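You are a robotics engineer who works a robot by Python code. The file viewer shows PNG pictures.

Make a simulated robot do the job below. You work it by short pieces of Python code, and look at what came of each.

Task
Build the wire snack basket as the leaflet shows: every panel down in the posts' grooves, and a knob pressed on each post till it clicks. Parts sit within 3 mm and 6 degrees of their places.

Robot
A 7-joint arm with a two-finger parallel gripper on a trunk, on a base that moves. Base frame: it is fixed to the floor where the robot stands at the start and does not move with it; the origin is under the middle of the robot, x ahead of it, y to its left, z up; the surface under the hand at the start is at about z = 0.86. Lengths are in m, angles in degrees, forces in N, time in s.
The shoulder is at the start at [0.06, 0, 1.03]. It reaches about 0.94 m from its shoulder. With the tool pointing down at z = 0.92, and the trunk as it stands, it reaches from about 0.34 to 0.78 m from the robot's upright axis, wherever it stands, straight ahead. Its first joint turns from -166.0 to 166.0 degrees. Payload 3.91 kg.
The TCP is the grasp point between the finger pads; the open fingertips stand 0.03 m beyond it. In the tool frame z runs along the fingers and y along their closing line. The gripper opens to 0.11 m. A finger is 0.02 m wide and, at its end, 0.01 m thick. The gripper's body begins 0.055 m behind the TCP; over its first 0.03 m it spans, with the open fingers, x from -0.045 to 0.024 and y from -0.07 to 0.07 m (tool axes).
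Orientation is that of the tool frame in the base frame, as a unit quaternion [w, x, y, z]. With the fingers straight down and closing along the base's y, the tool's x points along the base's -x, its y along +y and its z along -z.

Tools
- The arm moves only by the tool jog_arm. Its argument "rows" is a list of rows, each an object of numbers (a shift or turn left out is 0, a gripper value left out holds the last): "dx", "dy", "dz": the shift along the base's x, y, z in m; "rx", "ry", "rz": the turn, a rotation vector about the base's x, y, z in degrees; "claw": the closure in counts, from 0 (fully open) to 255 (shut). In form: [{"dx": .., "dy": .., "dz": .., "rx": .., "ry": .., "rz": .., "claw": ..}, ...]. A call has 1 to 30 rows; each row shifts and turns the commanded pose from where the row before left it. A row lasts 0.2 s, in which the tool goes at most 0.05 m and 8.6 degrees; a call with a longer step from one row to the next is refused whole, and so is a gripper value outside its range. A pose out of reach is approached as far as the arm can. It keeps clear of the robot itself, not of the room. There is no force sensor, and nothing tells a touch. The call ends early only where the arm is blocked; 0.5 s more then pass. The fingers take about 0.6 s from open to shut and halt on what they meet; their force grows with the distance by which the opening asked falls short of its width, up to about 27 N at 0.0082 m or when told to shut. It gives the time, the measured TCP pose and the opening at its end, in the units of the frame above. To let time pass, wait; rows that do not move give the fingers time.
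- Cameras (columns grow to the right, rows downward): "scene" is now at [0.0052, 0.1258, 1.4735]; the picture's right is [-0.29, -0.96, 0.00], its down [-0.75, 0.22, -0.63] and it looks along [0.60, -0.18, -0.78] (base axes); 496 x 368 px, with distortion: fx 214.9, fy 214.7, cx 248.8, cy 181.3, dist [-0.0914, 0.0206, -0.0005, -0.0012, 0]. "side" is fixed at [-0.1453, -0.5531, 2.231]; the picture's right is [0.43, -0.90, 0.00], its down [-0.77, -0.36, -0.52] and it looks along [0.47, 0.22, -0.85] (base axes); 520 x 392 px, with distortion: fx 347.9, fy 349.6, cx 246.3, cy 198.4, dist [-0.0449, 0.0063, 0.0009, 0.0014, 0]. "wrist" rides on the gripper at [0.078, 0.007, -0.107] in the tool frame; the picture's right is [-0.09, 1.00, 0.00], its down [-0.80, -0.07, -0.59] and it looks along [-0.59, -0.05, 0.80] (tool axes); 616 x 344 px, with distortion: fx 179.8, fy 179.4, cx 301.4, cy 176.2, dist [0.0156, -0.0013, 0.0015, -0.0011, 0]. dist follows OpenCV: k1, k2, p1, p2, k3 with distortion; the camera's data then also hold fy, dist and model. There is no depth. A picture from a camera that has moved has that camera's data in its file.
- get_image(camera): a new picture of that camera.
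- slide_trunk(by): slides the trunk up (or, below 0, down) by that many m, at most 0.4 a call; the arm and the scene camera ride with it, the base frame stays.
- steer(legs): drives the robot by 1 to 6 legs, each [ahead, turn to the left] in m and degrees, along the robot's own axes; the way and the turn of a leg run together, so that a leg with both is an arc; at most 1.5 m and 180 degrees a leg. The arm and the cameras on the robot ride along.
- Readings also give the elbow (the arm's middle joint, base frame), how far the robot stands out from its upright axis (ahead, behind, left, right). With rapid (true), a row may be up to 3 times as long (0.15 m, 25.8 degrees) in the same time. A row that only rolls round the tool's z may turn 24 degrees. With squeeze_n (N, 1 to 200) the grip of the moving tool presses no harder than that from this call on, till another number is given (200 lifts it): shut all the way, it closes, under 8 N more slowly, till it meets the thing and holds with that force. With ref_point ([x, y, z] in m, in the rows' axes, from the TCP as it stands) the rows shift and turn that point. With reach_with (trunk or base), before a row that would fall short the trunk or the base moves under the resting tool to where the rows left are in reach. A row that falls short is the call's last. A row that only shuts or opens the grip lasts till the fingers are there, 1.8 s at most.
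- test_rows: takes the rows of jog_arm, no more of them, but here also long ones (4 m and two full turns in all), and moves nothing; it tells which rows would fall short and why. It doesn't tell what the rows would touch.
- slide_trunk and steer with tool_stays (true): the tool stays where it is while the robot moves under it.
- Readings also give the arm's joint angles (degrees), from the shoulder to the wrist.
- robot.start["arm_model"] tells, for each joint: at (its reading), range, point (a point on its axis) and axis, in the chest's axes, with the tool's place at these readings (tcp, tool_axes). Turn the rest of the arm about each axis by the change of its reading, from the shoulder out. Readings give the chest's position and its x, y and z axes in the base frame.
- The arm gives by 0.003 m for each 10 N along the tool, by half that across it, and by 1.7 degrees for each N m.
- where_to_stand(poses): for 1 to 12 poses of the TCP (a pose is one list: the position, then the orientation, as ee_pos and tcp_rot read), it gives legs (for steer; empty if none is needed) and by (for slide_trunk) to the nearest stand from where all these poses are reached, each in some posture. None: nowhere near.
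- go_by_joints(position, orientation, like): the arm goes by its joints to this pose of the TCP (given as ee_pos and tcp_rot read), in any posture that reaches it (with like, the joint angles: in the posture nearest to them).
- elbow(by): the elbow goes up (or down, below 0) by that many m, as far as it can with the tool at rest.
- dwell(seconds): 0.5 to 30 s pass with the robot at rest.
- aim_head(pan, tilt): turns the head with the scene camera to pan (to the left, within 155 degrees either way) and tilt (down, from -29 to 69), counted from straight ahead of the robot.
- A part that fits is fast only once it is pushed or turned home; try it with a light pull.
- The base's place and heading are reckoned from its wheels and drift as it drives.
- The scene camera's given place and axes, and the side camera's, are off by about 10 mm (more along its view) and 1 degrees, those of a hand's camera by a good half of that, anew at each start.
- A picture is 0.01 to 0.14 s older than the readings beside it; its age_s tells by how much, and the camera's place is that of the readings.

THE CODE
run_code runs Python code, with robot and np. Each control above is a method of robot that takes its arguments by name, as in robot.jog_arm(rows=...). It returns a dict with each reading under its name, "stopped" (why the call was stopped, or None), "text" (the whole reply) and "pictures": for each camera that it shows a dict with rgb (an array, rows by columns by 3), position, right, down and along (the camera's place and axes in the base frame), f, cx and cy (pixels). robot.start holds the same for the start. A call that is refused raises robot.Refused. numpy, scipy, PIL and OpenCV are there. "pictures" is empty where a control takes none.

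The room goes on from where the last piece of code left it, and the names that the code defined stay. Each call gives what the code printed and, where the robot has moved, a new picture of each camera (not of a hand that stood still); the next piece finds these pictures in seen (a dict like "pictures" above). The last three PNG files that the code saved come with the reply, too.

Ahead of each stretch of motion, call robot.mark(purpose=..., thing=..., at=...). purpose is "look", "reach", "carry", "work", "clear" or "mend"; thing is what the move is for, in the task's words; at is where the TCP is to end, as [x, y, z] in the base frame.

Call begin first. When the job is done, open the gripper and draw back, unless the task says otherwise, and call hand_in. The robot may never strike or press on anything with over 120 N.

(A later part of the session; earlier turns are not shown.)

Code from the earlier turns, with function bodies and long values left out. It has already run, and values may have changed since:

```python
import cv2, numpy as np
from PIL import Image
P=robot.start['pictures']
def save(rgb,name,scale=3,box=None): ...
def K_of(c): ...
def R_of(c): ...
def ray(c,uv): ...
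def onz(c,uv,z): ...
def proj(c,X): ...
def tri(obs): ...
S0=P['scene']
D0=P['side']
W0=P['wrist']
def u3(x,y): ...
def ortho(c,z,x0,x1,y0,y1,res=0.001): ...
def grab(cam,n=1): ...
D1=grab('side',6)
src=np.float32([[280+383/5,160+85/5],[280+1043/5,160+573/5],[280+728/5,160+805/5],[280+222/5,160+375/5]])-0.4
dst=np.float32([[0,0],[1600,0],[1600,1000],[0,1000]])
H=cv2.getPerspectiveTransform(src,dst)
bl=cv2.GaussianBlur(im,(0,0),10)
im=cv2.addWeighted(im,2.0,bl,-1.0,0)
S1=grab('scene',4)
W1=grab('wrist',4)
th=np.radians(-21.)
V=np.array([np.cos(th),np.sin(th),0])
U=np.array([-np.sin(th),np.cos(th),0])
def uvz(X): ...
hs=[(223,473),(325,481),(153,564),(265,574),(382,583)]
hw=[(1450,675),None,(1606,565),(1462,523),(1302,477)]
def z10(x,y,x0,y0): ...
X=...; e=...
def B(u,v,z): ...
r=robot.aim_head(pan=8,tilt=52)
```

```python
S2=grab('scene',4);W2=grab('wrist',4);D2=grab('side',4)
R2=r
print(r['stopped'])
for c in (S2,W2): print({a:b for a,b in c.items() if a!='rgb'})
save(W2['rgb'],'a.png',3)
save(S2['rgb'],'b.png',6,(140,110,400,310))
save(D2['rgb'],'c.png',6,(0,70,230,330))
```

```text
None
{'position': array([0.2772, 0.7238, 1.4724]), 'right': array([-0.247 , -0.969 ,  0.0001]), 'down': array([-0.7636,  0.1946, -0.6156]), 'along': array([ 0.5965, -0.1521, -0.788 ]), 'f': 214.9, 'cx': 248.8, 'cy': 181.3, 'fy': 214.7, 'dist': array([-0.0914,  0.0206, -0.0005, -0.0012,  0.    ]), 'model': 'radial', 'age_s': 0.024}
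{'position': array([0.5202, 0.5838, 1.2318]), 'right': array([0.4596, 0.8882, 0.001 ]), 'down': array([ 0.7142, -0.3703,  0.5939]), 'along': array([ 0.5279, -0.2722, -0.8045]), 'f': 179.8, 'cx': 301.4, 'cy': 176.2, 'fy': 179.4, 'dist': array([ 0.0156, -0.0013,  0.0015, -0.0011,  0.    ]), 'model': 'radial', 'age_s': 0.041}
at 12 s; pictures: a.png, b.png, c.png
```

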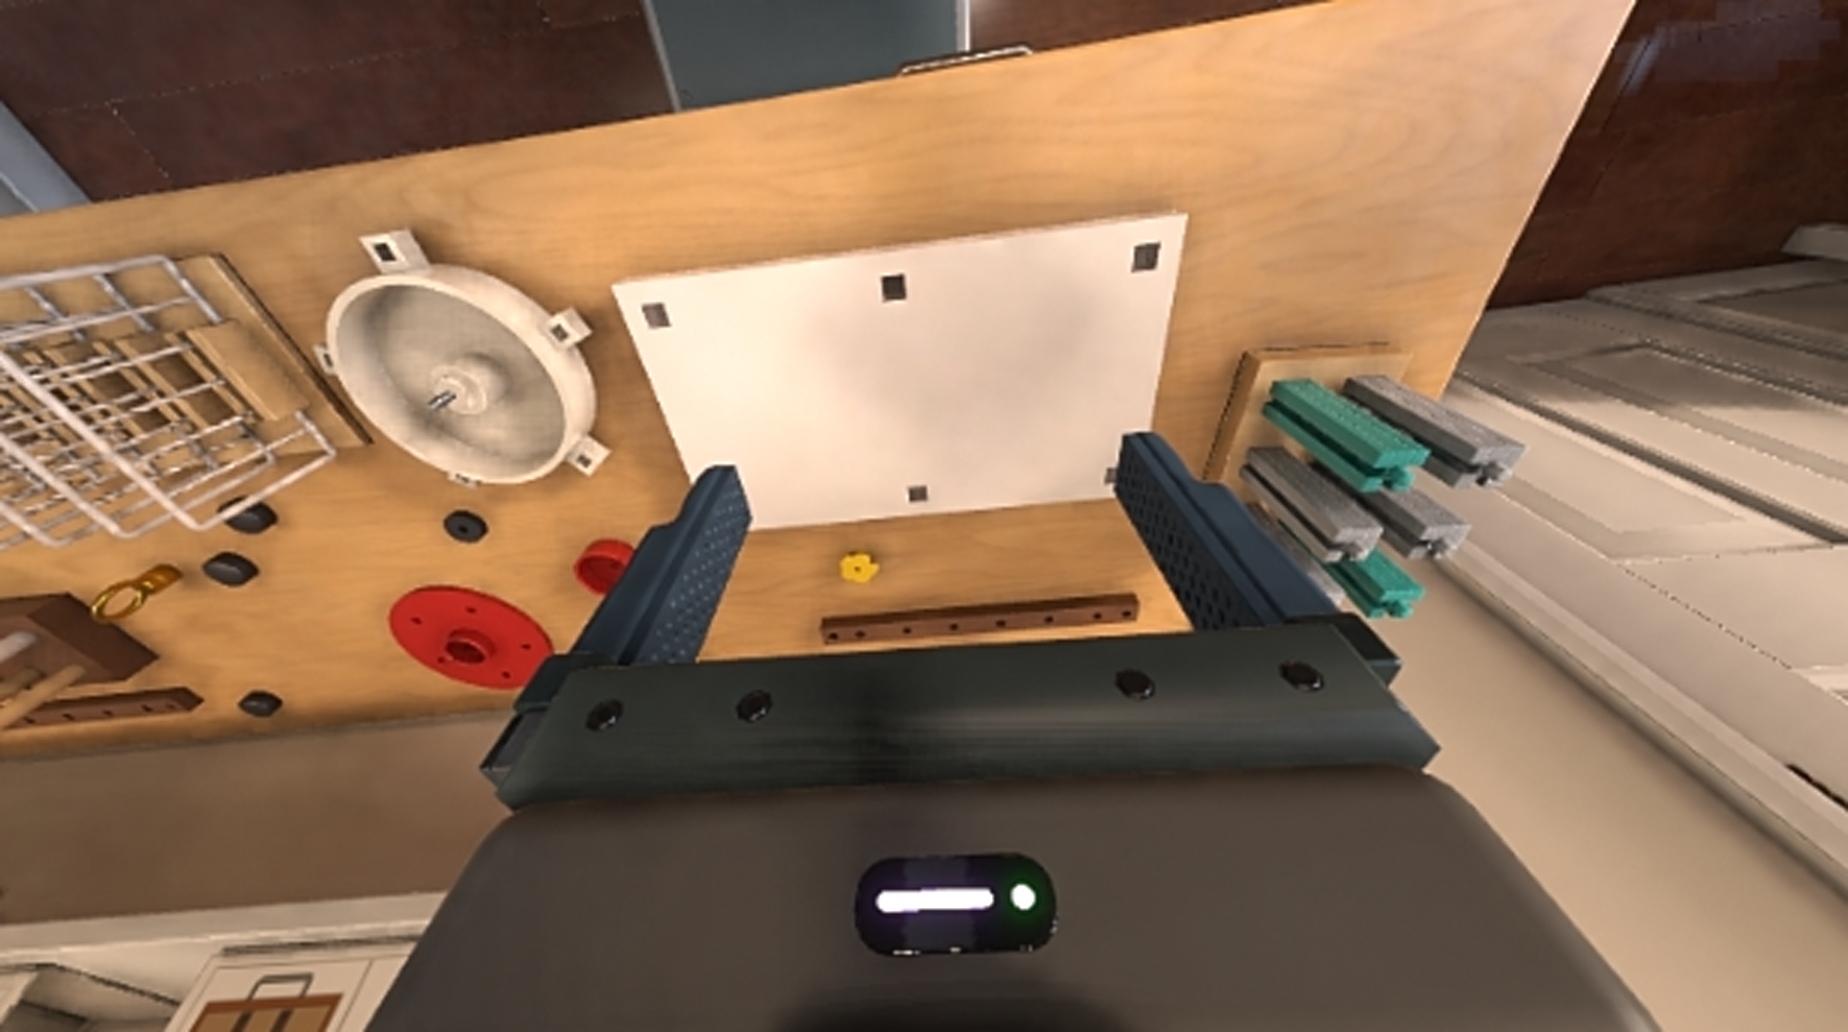

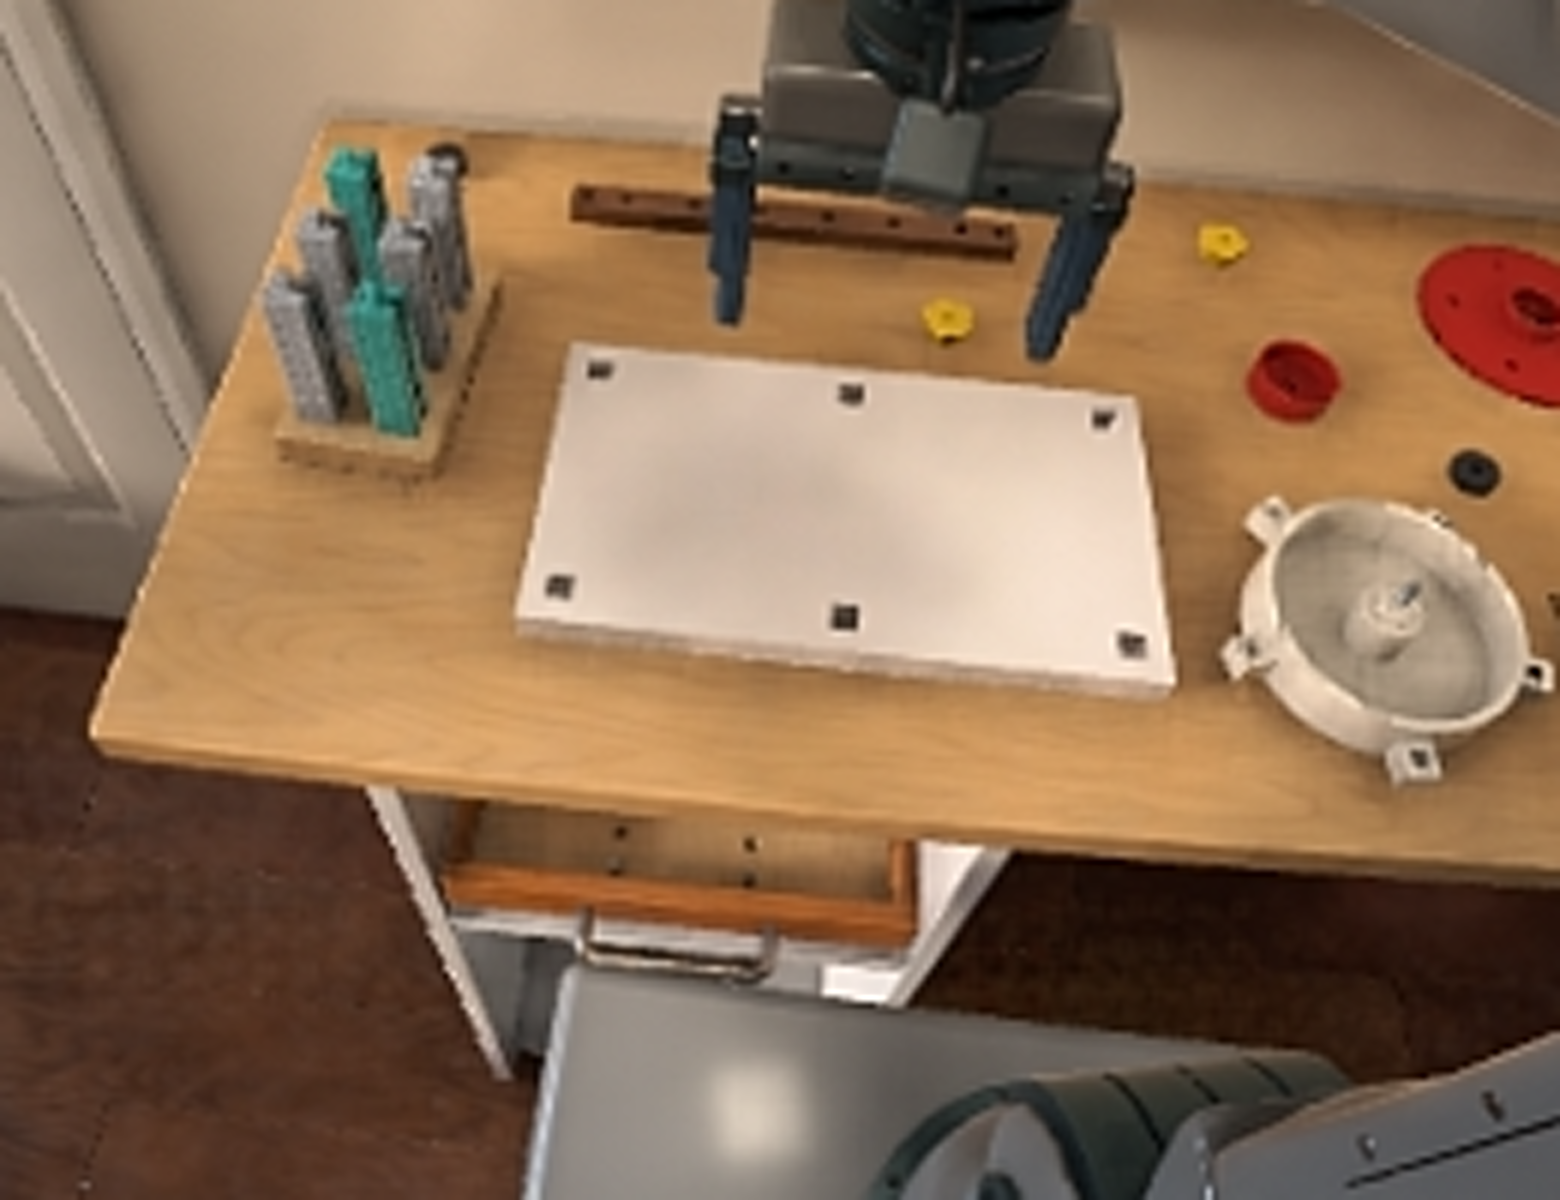

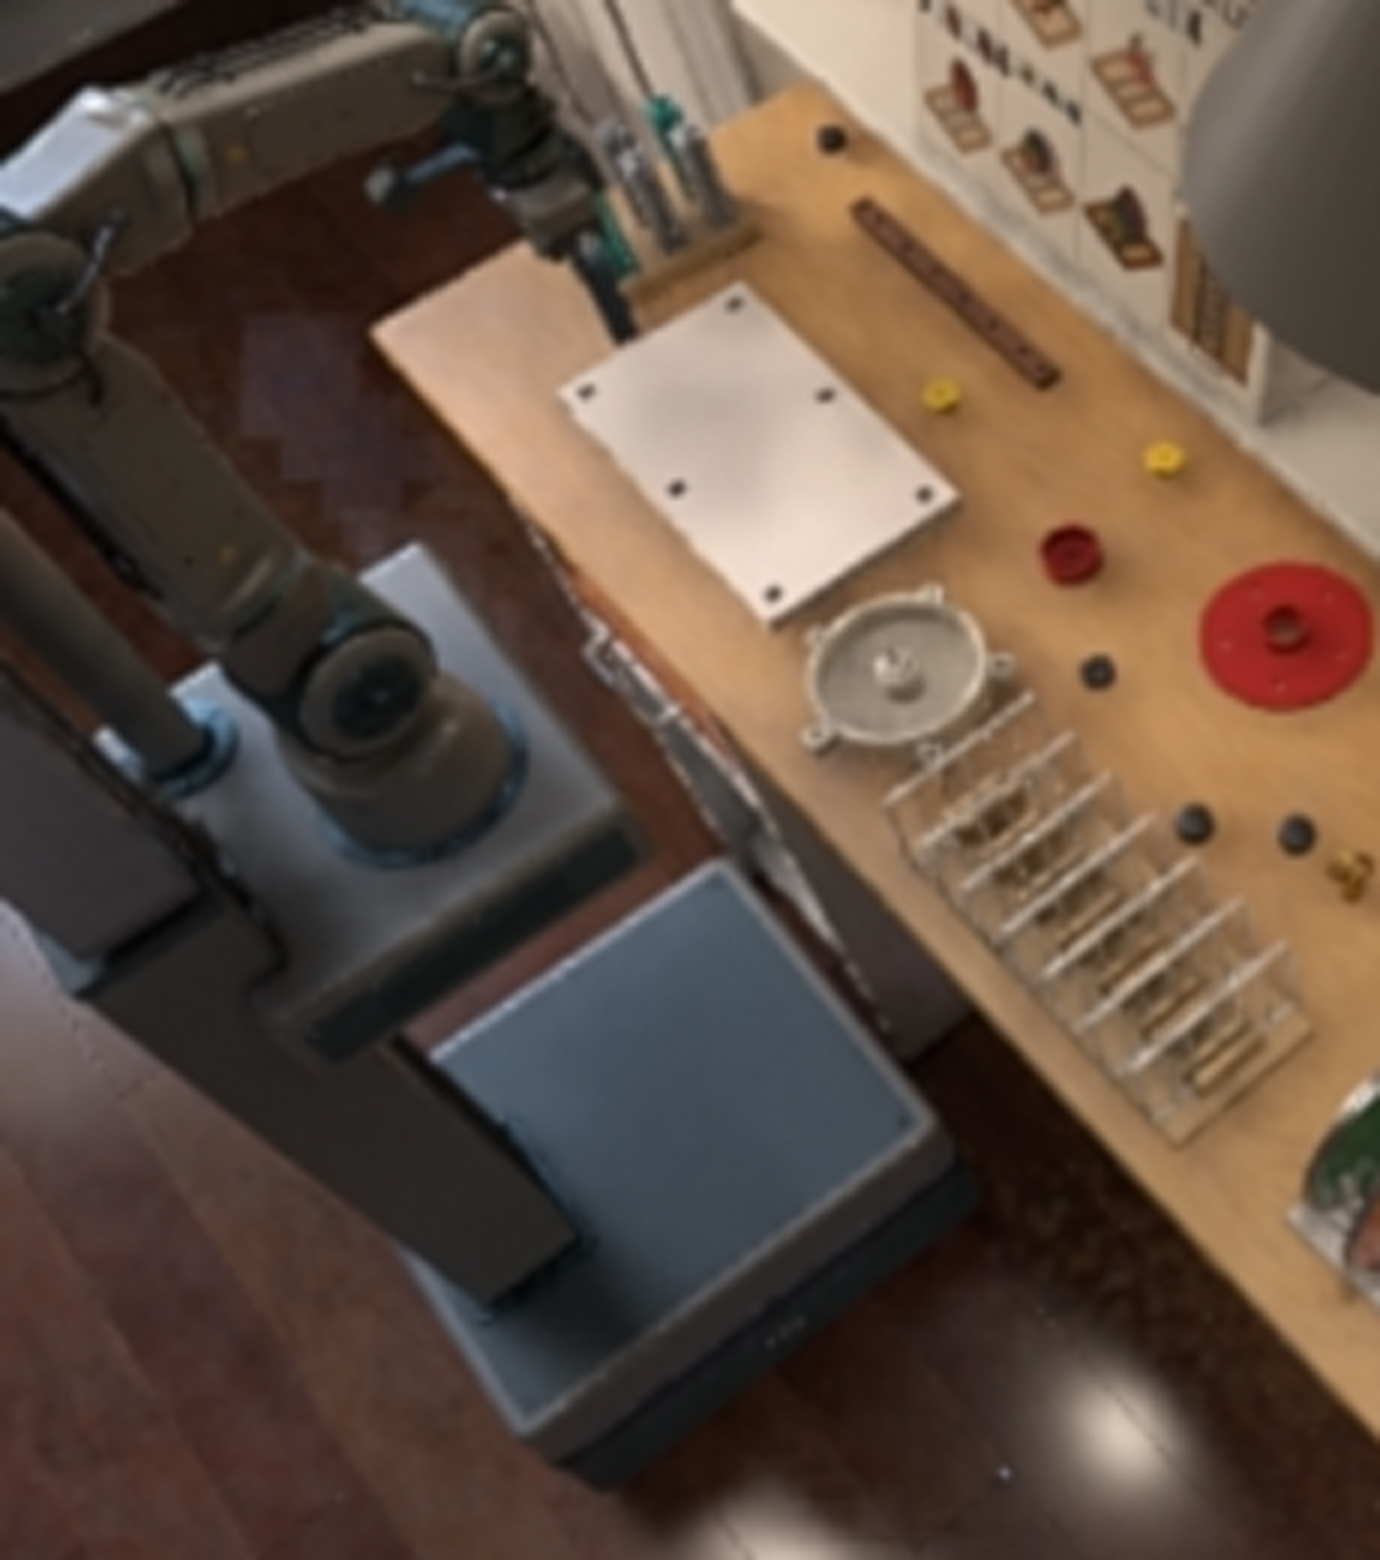

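```python
from scipy.spatial.transform import Rotation as Rot
def zoom(c,box,s,name=None,pts=None,segs=None,grid=True,gam=1.0):
    x0,y0,x1,y1=box
    M=np.array([[1/s,0,x0+.5/s-.5],[0,1/s,y0+.5/s-.5]])
    im=cv2.warpAffine(c['rgb'],M,((x1-x0)*s,(y1-y0)*s),flags=cv2.INTER_CUBIC|cv2.WARP_INVERSE_MAP)
    if gam!=1: im=(255*(im/255.)**gam).astype(np.uint8)
    im=np.ascontiguousarray(im)
    f=lambda p:(int(round(((p[0]-x0+.5)*s-.5)*16)),int(round(((p[1]-y0+.5)*s-.5)*16)))
    if grid:
        for x in range((x0//10+1)*10,x1,10):
            X=int((x-x0+.5)*s); cv2.line(im,(X,0),(X,8),(255,255,0),1); 
            if s>=5 or x%20==0: cv2.putText(im,str(x),(X-14,22),0,0.45,(255,255,0),1)
        for y in range((y0//10+1)*10,y1,10):
            Y=int((y-y0+.5)*s); cv2.line(im,(0,Y),(8,Y),(255,255,0),1); cv2.putText(im,str(y),(10,Y+4),0,0.45,(255,255,0),1)
    if segs is not None:
        for sg in segs:
            a,b=sg[:2]; col=sg[2] if len(sg)>2 else (255,0,255)
            t=np.linspace(0,1,6)[:,None]; q=proj(c,np.array(a)*(1-t)+np.array(b)*t)
            if np.abs(q).max()>3000: continue
            for i in range(5): cv2.line(im,f(q[i]),f(q[i+1]),col,1,cv2.LINE_AA,4)
    if pts is not None:
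        for p in pts: cv2.circle(im,f(p),40,(255,0,0),1,cv2.LINE_AA,4)
    if name: Image.fromarray(im).save(name)
    return im
def zp(x,y,box,s): return (box[0]+(x+.5)/s-.5,box[1]+(y+.5)/s-.5)
zoom(W2,(395,105,525,215),11,'a.png',gam=0.8)
zoom(S2,(175,120,235,195),16,'b.png',gam=0.8)
zoom(W2,(195,60,405,200),8,'c.png',gam=0.8)
hw=[u3(656,315),u3(893,287),u3(1146,257),u3(918,494)]
bs=(140,110,400,310)
hs=[zp(1131,645,bs,6),zp(845,617,bs,6),zp(559,586,bs,6),zp(851,393,bs,6)]
for a,b in zip(hs,hw):
    X,e=tri([(S2,a),(W2,b)]);print(uvz(X),e)
print(uvz(onz(W2,hw,0.875)));print(uvz(onz(S2,hs,0.875)))
```

```text
[[0.5602 0.3547 0.8654]] [array([-0.09,  0.04]), array([-0.15,  0.08])]
[[0.7149 0.3535 0.8688]] [array([-0.21, -0.05]), array([-0.37, -0.02])]
[[0.8692 0.3533 0.8716]] [array([-0.04, -0.04]), array([-0.09, -0.05])]
[[0.7162 0.503  0.8776]] [array([-0.1 , -0.04]), array([-0.17, -0.04])]
[[0.565  0.3525 0.875 ]
 [0.7159 0.3523 0.875 ]
 [0.868  0.3527 0.875 ]
 [0.7165 0.5048 0.875 ]]
[[0.5632 0.3492 0.875 ]
 [0.7149 0.3498 0.875 ]
 [0.8685 0.3512 0.875 ]
 [0.7156 0.5051 0.875 ]]
at 12 s; pictures: a.png, b.png, c.png
```

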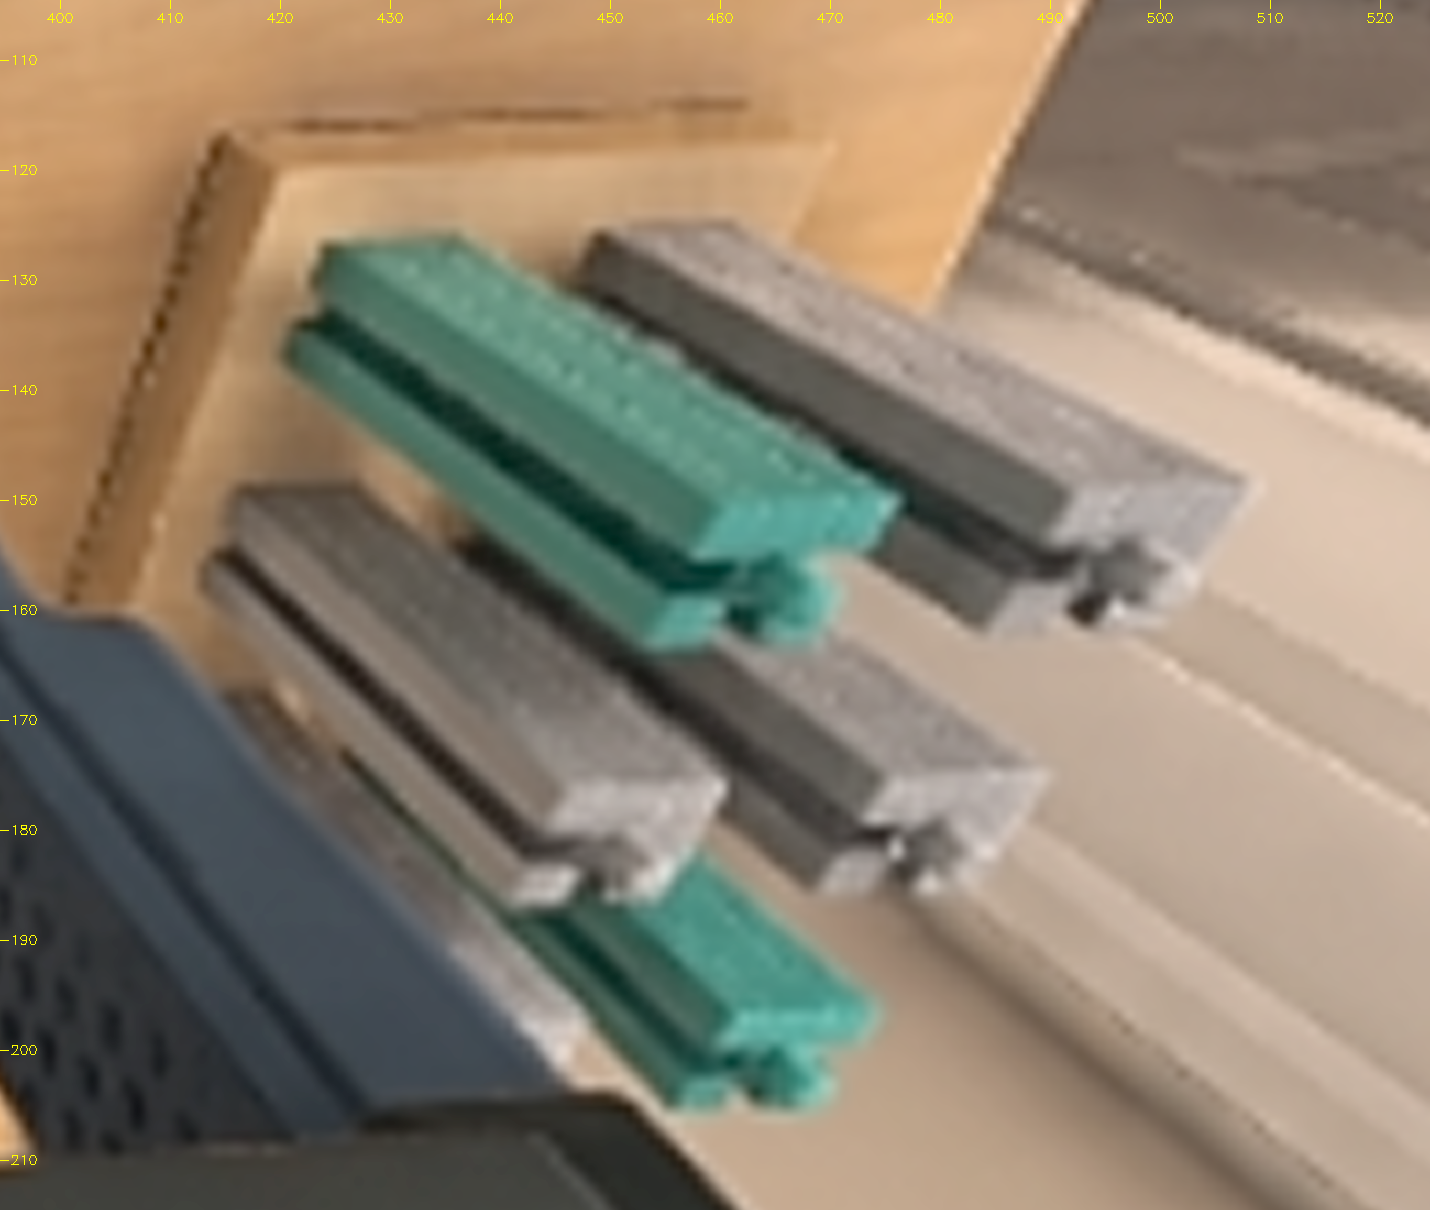

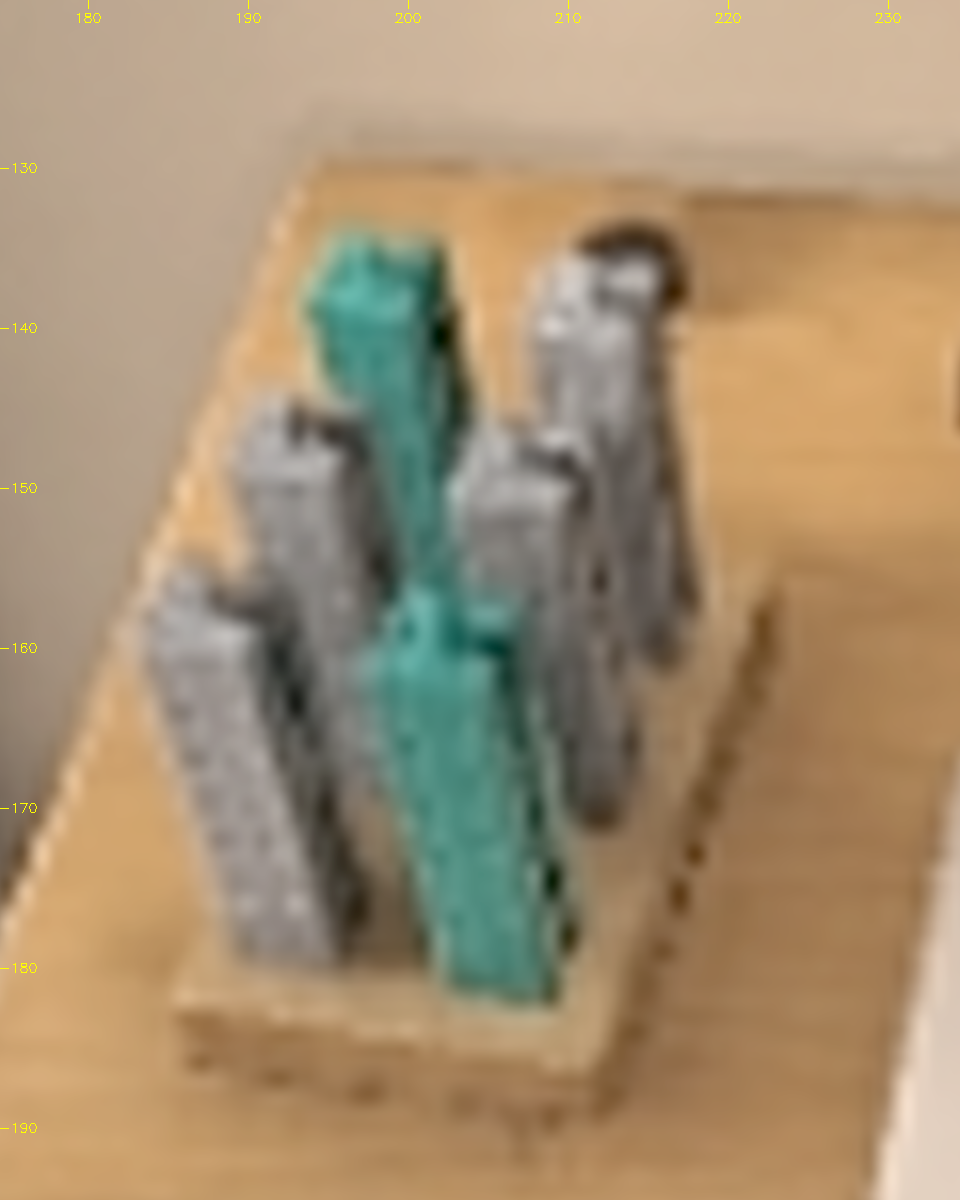

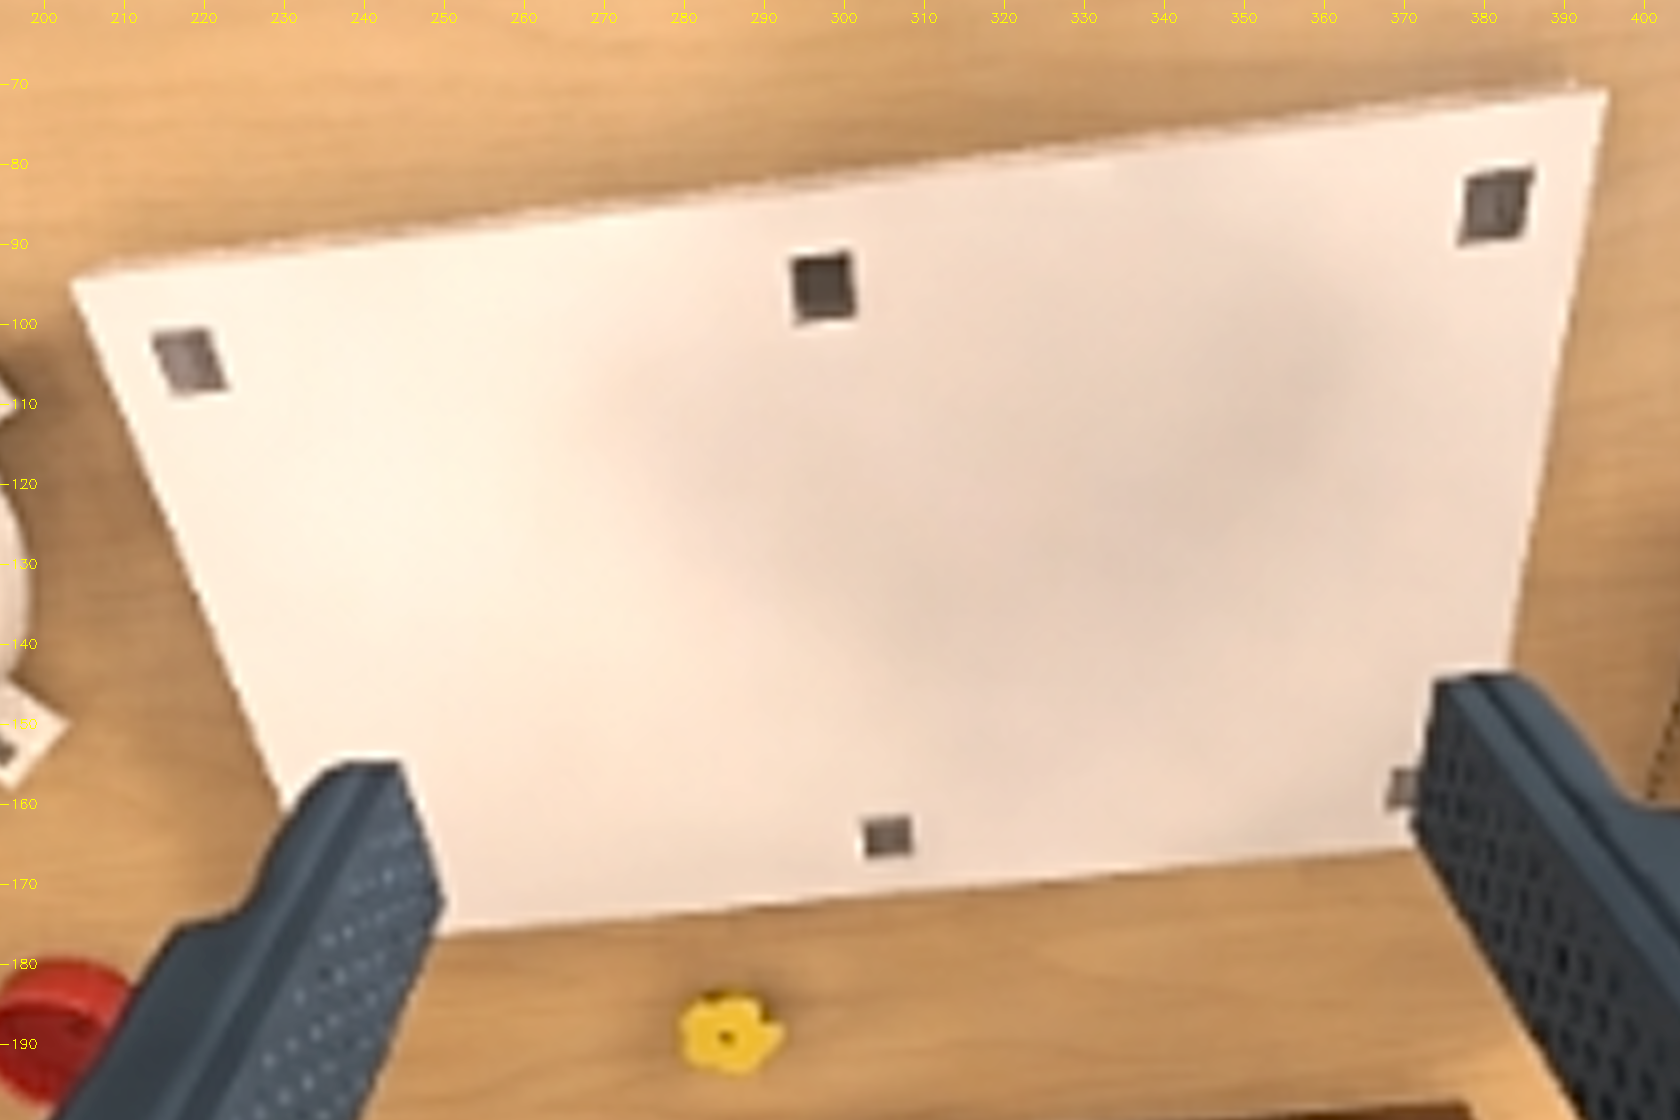

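```python
for a,b in [((204.5,161.8),(461,149.3)),((197.3,161.2),(476.5,149.3)),((190,159),(492,148.5)),((183.5,158.3),(508.5,148)),((209,151.2),(445.5,175.8))]:
    X,e=tri([(S2,a),(W2,b)]);print(uvz(X),e)
for z in (0.97,0.98):
    print(z,uvz(onz(W2,[(461,149.3),(476.5,149.3),(453,163.7),(469.5,162.5),(492,148.5),(508.5,148),(484,162),(445.5,175.8),(461,175.3),(441,187),(475,175),(489.5,174.3),(461,196.5),(474.5,196),(456,205.5)],z)))
print('feet',uvz(onz(W2,[(423.5,126.7),(436,126),(420,137),(448.5,125.5),(461,124.8),(416,149)],0.88)))
# fingers in tool frame with nominal camera
camT={k:P['wrist'][k] for k in ('f','fy','cx','cy','dist')}
Rt=np.diag([-1.,1,-1])
camT.update(position=np.array([0.078,0.007,-0.107]),right=Rt@W0['right'],down=Rt@W0['down'],along=Rt@W0['along'])
print(onz(camT,[(244.3,154.7),(250,172.3),(373.8,144.5),(370.7,162.5)],0.03))
```

```text
[[0.9656 0.439  0.9805]] [array([0.2 , 0.74]), array([0.89, 1.33])]
[[0.9905 0.4421 0.9783]] [array([0.11, 0.46]), array([0.53, 0.83])]
[[1.0145 0.445  0.9794]] [array([0.27, 1.13]), array([1.37, 2.07])]
[[1.0358 0.4448 0.9814]] [array([0.19, 0.91]), array([1.11, 1.7 ])]
[[0.9661 0.4955 0.9731]] [array([0.07, 0.47]), array([0.39, 0.82])]
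0.97 [[0.973  0.4431 0.97  ]
 [0.9974 0.4458 0.97  ]
 [0.9709 0.4706 0.97  ]
 [0.9974 0.4711 0.97  ]
 [1.0211 0.4471 0.97  ]
 [1.0463 0.449  0.97  ]
 [1.0209 0.4727 0.97  ]
 [0.9676 0.4961 0.97  ]
 [0.9943 0.4979 0.97  ]
 [0.9686 0.5226 0.97  ]
 [1.0184 0.4999 0.97  ]
 [1.0427 0.501  0.97  ]
 [1.0152 0.552  0.97  ]
 [1.0403 0.5533 0.97  ]
 [1.0153 0.5771 0.97  ]]
0.98 [[0.9638 0.4367 0.98  ]
 [0.9873 0.4394 0.98  ]
 [0.9618 0.4632 0.98  ]
 [0.9872 0.4637 0.98  ]
 [1.01   0.4405 0.98  ]
 [1.0343 0.4424 0.98  ]
 [1.0098 0.4652 0.98  ]
 [0.9585 0.4877 0.98  ]
 [0.9842 0.4895 0.98  ]
 [0.9596 0.5132 0.98  ]
 [1.0074 0.4914 0.98  ]
 [1.0308 0.4924 0.98  ]
 [1.0043 0.5415 0.98  ]
 [1.0285 0.5427 0.98  ]
 [1.0045 0.5656 0.98  ]]
feet [[0.9611 0.4384 0.88  ]
 [0.9854 0.4397 0.88  ]
 [0.9604 0.4606 0.88  ]
 [1.0096 0.4414 0.88  ]
 [1.0335 0.4428 0.88  ]
 [0.9596 0.4888 0.88  ]]
[[ 0.0048 -0.0493  0.03  ]
 [-0.014  -0.0492  0.03  ]
 [ 0.0048  0.0613  0.03  ]
 [-0.013   0.0612  0.03  ]]
at 12 s; pictures: none, as the robot has not moved
```

```python
zoom(S2,(200,0,440,130),6,'a.png')
X,e=tri([(S2,(223,96.5)),(D2,(122.2,70.3))]);print('shelf',uvz(X),e)
def Rtool(yaw,tilt=0.):
    # yaw: degrees from the bench normal, camera on the robot's side at 0; tilt: fingers lean away from the camera's side
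    return Rot.from_euler('z',yaw-21,degrees=True)*Rot.from_euler('y',-tilt,degrees=True)*Rot.from_quat([0,1,0,0])
def qread(r):
    w,x,y,z=r['tcp_rot']; return Rot.from_quat([x,y,z,w])
def yaw_of(R):
    y=R.as_matrix()[:,1]; return (np.degrees(np.arctan2(-y[0],y[1]))+21+180)%360-180
class St: pass
st=St(); st.p=uvz(R2['ee_pos'])[0]; st.yaw=yaw_of(qread(R2)); st.tilt=0.; st.claw=0.
def claw_of(g): return float(np.clip(255*(1-g/0.11),0,255))
def plan(wps,vmax=0.045,wmax=8.0,blend=0.03,ease=True,endv=0.3):
    # wps: (u,v,z,yaw,gap[,tilt]); None keeps the value
    cur=[*st.p,st.yaw,st.claw,st.tilt]; Q=[cur]
    for w in wps:
        w=list(w)+[None]*(6-len(w))
        if w[4] is not None: w[4]=claw_of(w[4])
        Q.append([Q[-1][i] if w[i] is None else w[i] for i in range(6)])
    Q=np.array(Q,float)
    pts=[Q[0]]
    for i in range(1,len(Q)-1):
        a,b,c=Q[i-1],Q[i],Q[i+1]
        la,lc=np.linalg.norm((b-a)[:3]),np.linalg.norm((c-b)[:3])
        fa,fc=min(.5,blend/max(la,1e-6)),min(.5,blend/max(lc,1e-6))
        p0,p2=b+(a-b)*fa,b+(c-b)*fc
        for t in np.linspace(0,1,12): pts.append((1-t)**2*p0+2*t*(1-t)*b+t*t*p2)
    pts.append(Q[-1]); pts=np.array(pts); d=np.diff(pts,axis=0)
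    cost=np.maximum(np.linalg.norm(d[:,:3],axis=1)/vmax,np.hypot(d[:,3],d[:,5])/wmax)+1e-6
    s=np.r_[0,np.cumsum(cost)];L=s[-1]
    for n in range(1,200):
        w=np.ones(n)
        if ease:
            if n>=2: w[-1]=endv
            if n>=3: w[0]=.5
            if n>=5: w[-2]=.65
        if w.sum()>=L: break
    ss=np.r_[0,np.cumsum(w)]/w.sum()*L
    T=np.stack([np.interp(ss,s,pts[:,i]) for i in range(6)],1)
    rows=[]
    for a,b in zip(T[:-1],T[1:]):
        dp=B(*(b-a)[:3]); rv=(Rtool(b[3],b[5])*Rtool(a[3],a[5]).inv()).as_rotvec(degrees=True)
        row=dict(dx=dp[0],dy=dp[1],dz=dp[2],rx=rv[0],ry=rv[1],rz=rv[2])
        if abs(b[4]-a[4])>1e-6: row['claw']=int(round(b[4]))
        rows.append({k:(float(v) if k!='claw' else v) for k,v in row.items()})
    return rows,T
LOG=[]
def snap(r,tag,n=3):
    c=grab('wrist',n)
    e=dict(tag=tag,cam=c,p=uvz(r['ee_pos'])[0],R=qread(r),cmd=np.r_[st.p,st.yaw,st.tilt],gap=r['finger_gap'],q=r['joint angles'],base=r['robot x, y, heading'],chest=r['chest position'])
    LOG.append(e); return e
def go(wps,tag='',pic=True,kw={},**k):
    rows,T=plan(wps,**k)
    for i in range(0,len(rows),30):
        r=robot.jog_arm(rows=rows[i:i+30],**kw)
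        if r['stopped'] or 'short' in r['text'] or 'block' in r['text']:
            print('!!',r['text']); break
    st.p=T[-1,:3].copy();st.yaw=T[-1,3];st.claw=T[-1,4];st.tilt=T[-1,5]; st.r=r
    p=uvz(r['ee_pos'])[0]; dr=(qread(r)*Rtool(st.yaw,st.tilt).inv()).as_rotvec(degrees=True)
    print(f"[{len(LOG)}] {tag} rows {len(rows)} t {r['time_s']} cmd {st.p} yaw {st.yaw:.1f} read-cmd mm {np.round((p-st.p)*1000,1)} rot {np.round(uvz(dr)[0],2)} gap {r['finger_gap']} q {r['joint angles']} chest z {r['chest position'][2]}")
    return snap(r,tag) if pic else r
def test(wps,**k):
    rows,T=plan(wps,**k); print(len(rows),robot.test_rows(rows=rows[:30])['text'])
snap(R2,'stand')
print(st.p,st.yaw)
test([(0.965,0.555,1.055,0,0.05),(None,None,0.98)])
```

```text
shelf [[0.9289 0.6242 1.0921]] [array([1.3 , 2.56]), array([-0.34, -1.85])]
[0.7207 0.3549 1.1255] -1.372658595054304
11 every row is in reach
at 12 s; pictures: scene, wrist, side, a.png
```

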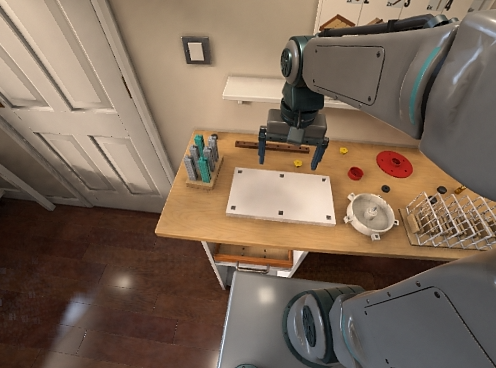

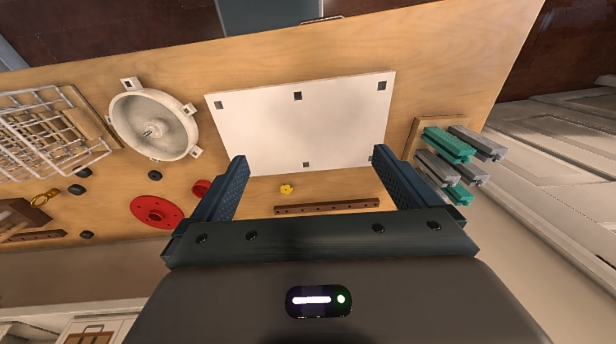

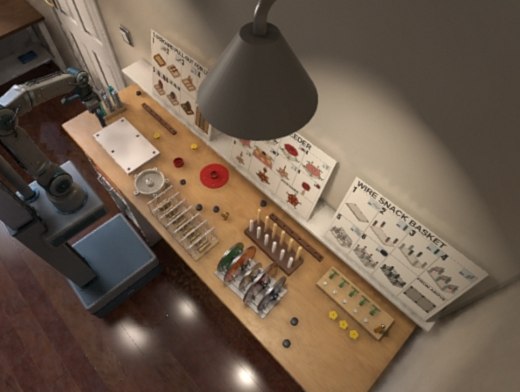

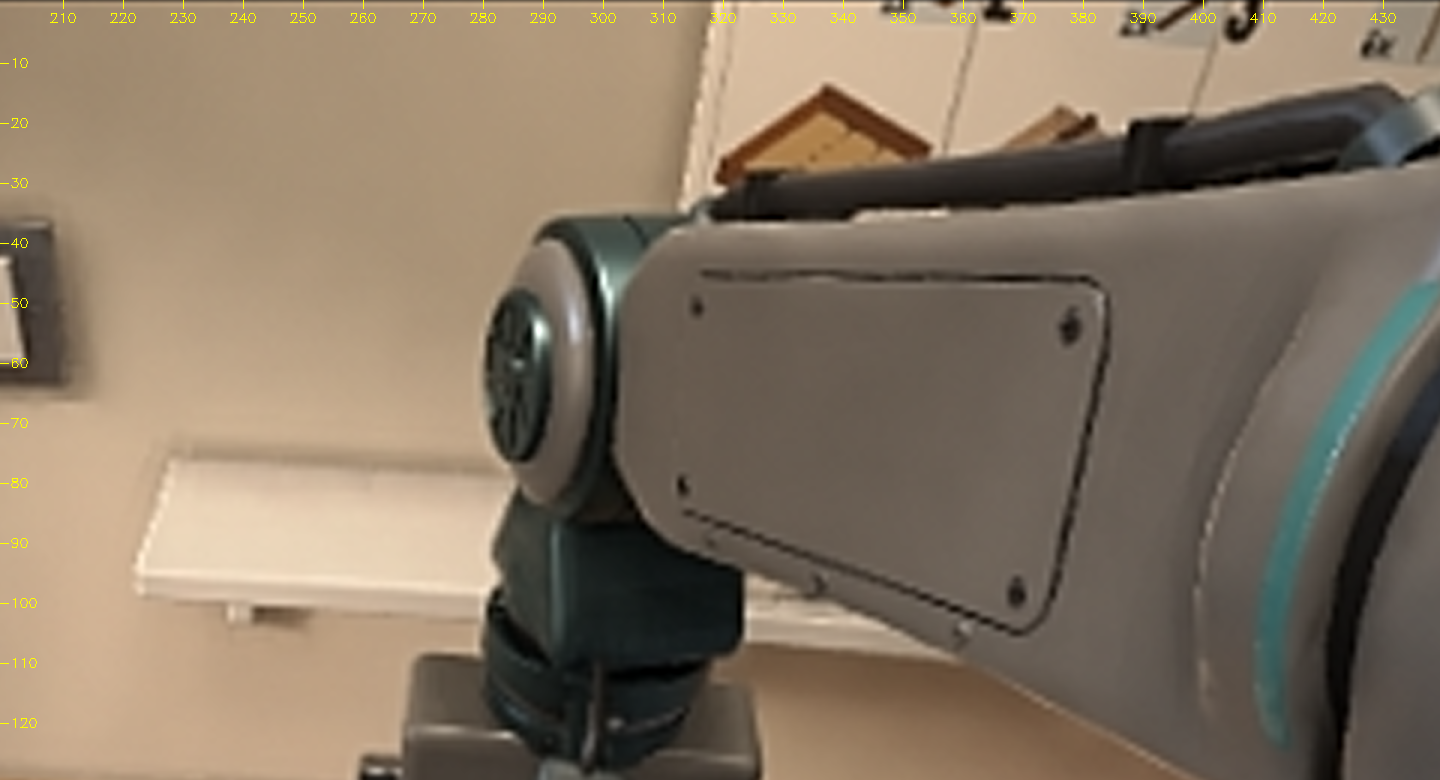

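```python
zoom(S1,(20,50,200,120),8,'a.png')
zoom(W2,(0,230,200,344),7,'b.png')
zoom(W1,(0,220,200,344),7,'c.png')
for z in (1.06,1.08,1.1,1.12):
    print(z,'S2',uvz(onz(S2,[(222.5,95),(282,98.7),(227.5,76)],z)).ravel(),'S0',uvz(onz(S0,[(40.5,89.5),(105,91)],z)).ravel(),'D',uvz(onz(D0,[(122.2,70.3),(139.5,59),(428,329)],z)).ravel())
```

```text
1.06 S2 [0.9537 0.7034 1.06   0.7386 0.7041 1.06   0.9627 0.8525 1.06  ] S0 [1.0715 0.7237 1.06   0.7578 0.7107 1.06  ] D [ 0.9571  0.6333  1.06    0.9704  0.7503  1.06   -0.8164  0.6435  1.06  ]
1.08 S2 [0.945  0.6692 1.08   0.7404 0.6699 1.08   0.9536 0.8112 1.08  ] S0 [1.0254 0.6867 1.08   0.7269 0.6744 1.08  ] D [ 0.9311  0.6235  1.08    0.9441  0.7385  1.08   -0.8121  0.6336  1.08  ]
1.1 S2 [0.9364 0.6351 1.1    0.7422 0.6357 1.1    0.9445 0.7698 1.1   ] S0 [0.9794 0.6498 1.1    0.696  0.6381 1.1   ] D [ 0.905   0.6138  1.1     0.9178  0.7268  1.1    -0.8079  0.6237  1.1   ]
1.12 S2 [0.9277 0.6009 1.12   0.7439 0.6016 1.12   0.9354 0.7284 1.12  ] S0 [0.9333 0.6128 1.12   0.6651 0.6017 1.12  ] D [ 0.879   0.604   1.12    0.8915  0.715   1.12   -0.8037  0.6137  1.12  ]
at 12 s; pictures: a.png, b.png, c.png
```

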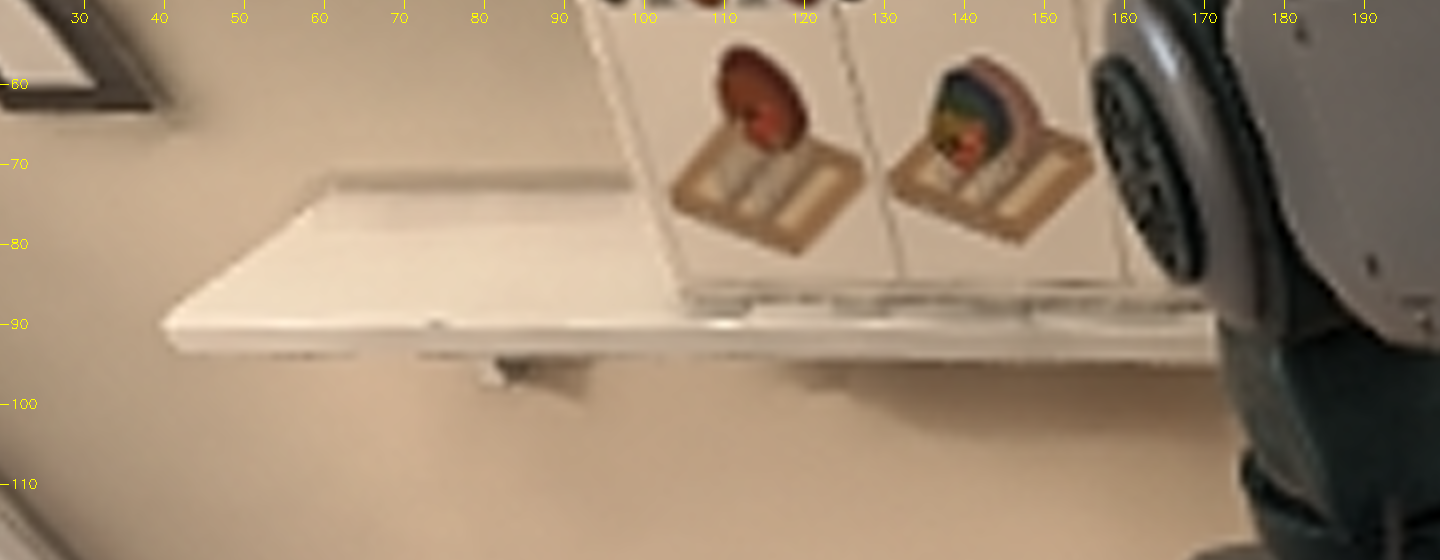

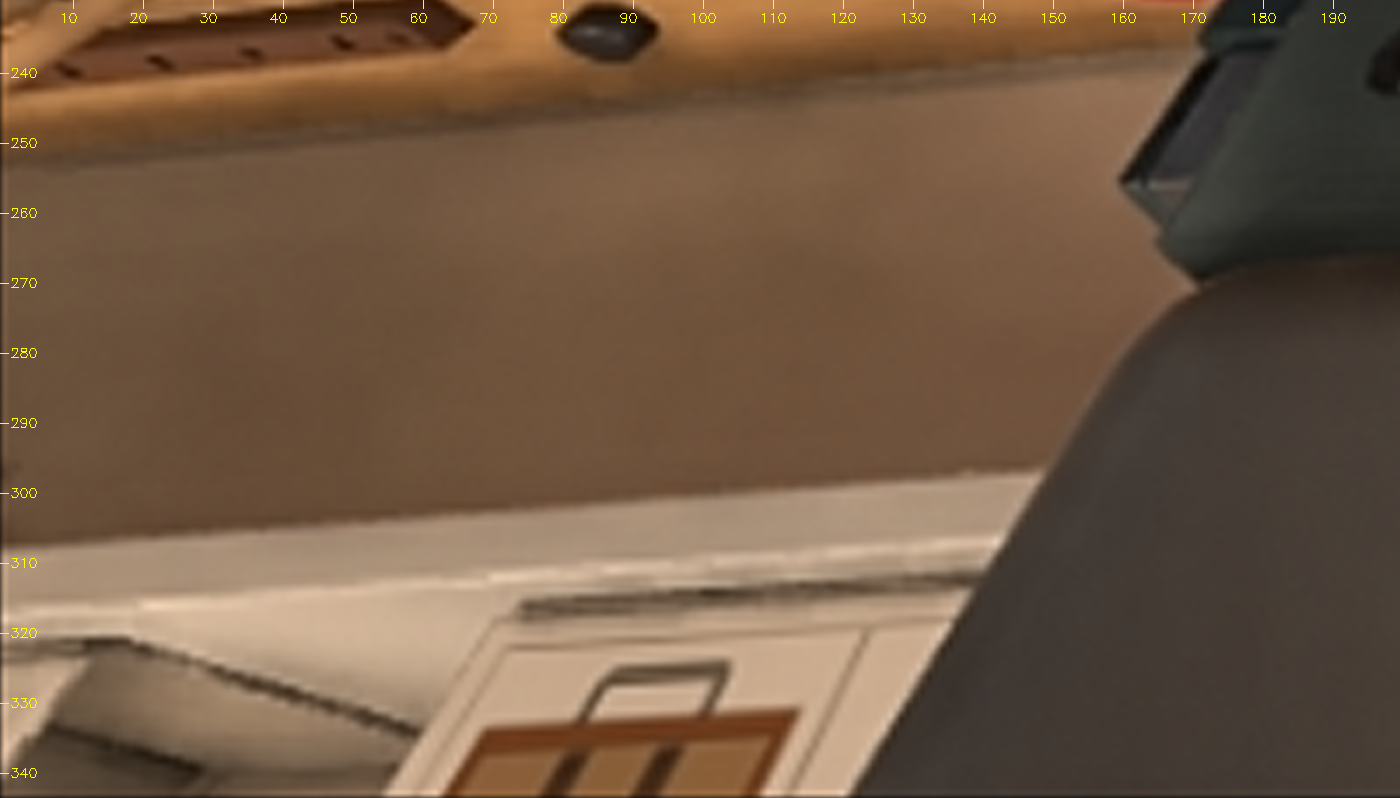

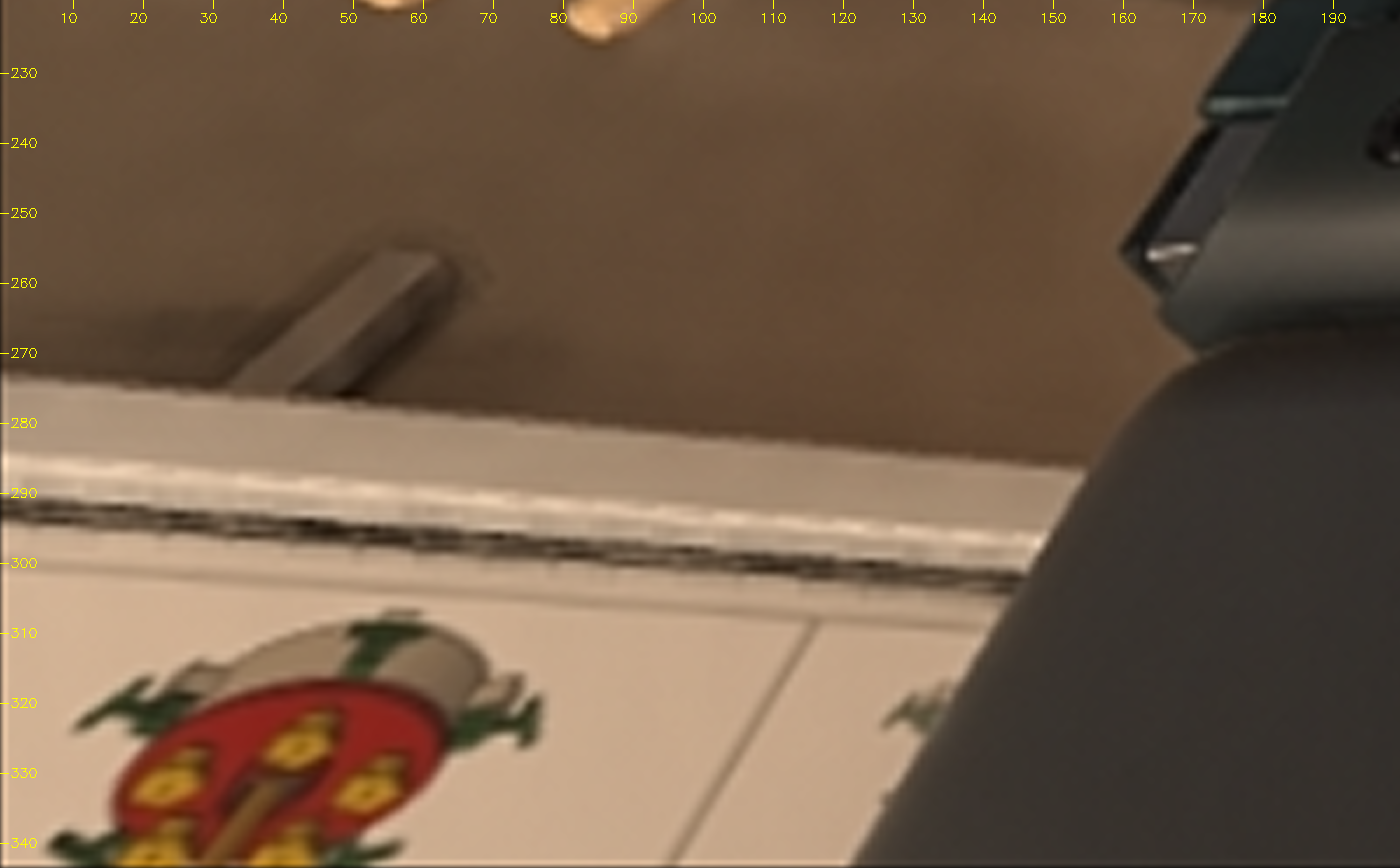

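```python
robot.mark(purpose='reach',thing='grey corner post 1',at=B(0.966,0.503,0.982).tolist())
e=go([(0.966,0.503,1.05,0,0.05)],'hover post1')
zoom(e['cam'],(200,40,440,230),7,'a.png',gam=0.8)
print({a:b for a,b in e['cam'].items() if a!='rgb'})
```

```text
[1] hover post1 rows 9 t 14.8 cmd [0.966 0.503 1.05 ] yaw 0.0 read-cmd mm [ 0.6 -0.6  1.2] rot [-0.04 -0.23 -0.09] gap 0.0499 q [-29.1, 32.8, 16.2, 76.6, -9.3, 72.0, 44.5] chest z 1.029
{'position': array([0.7461, 0.7578, 1.1583]), 'right': array([ 0.4411,  0.8974, -0.0026]), 'down': array([ 0.7222, -0.3533,  0.5946]), 'along': array([ 0.5327, -0.2642, -0.8041]), 'f': 179.8, 'cx': 301.4, 'cy': 176.2, 'fy': 179.4, 'dist': array([ 0.0156, -0.0013,  0.0015, -0.0011,  0.    ]), 'model': 'radial', 'age_s': 0.042}
at 15 s; pictures: scene, wrist, side, a.png
```

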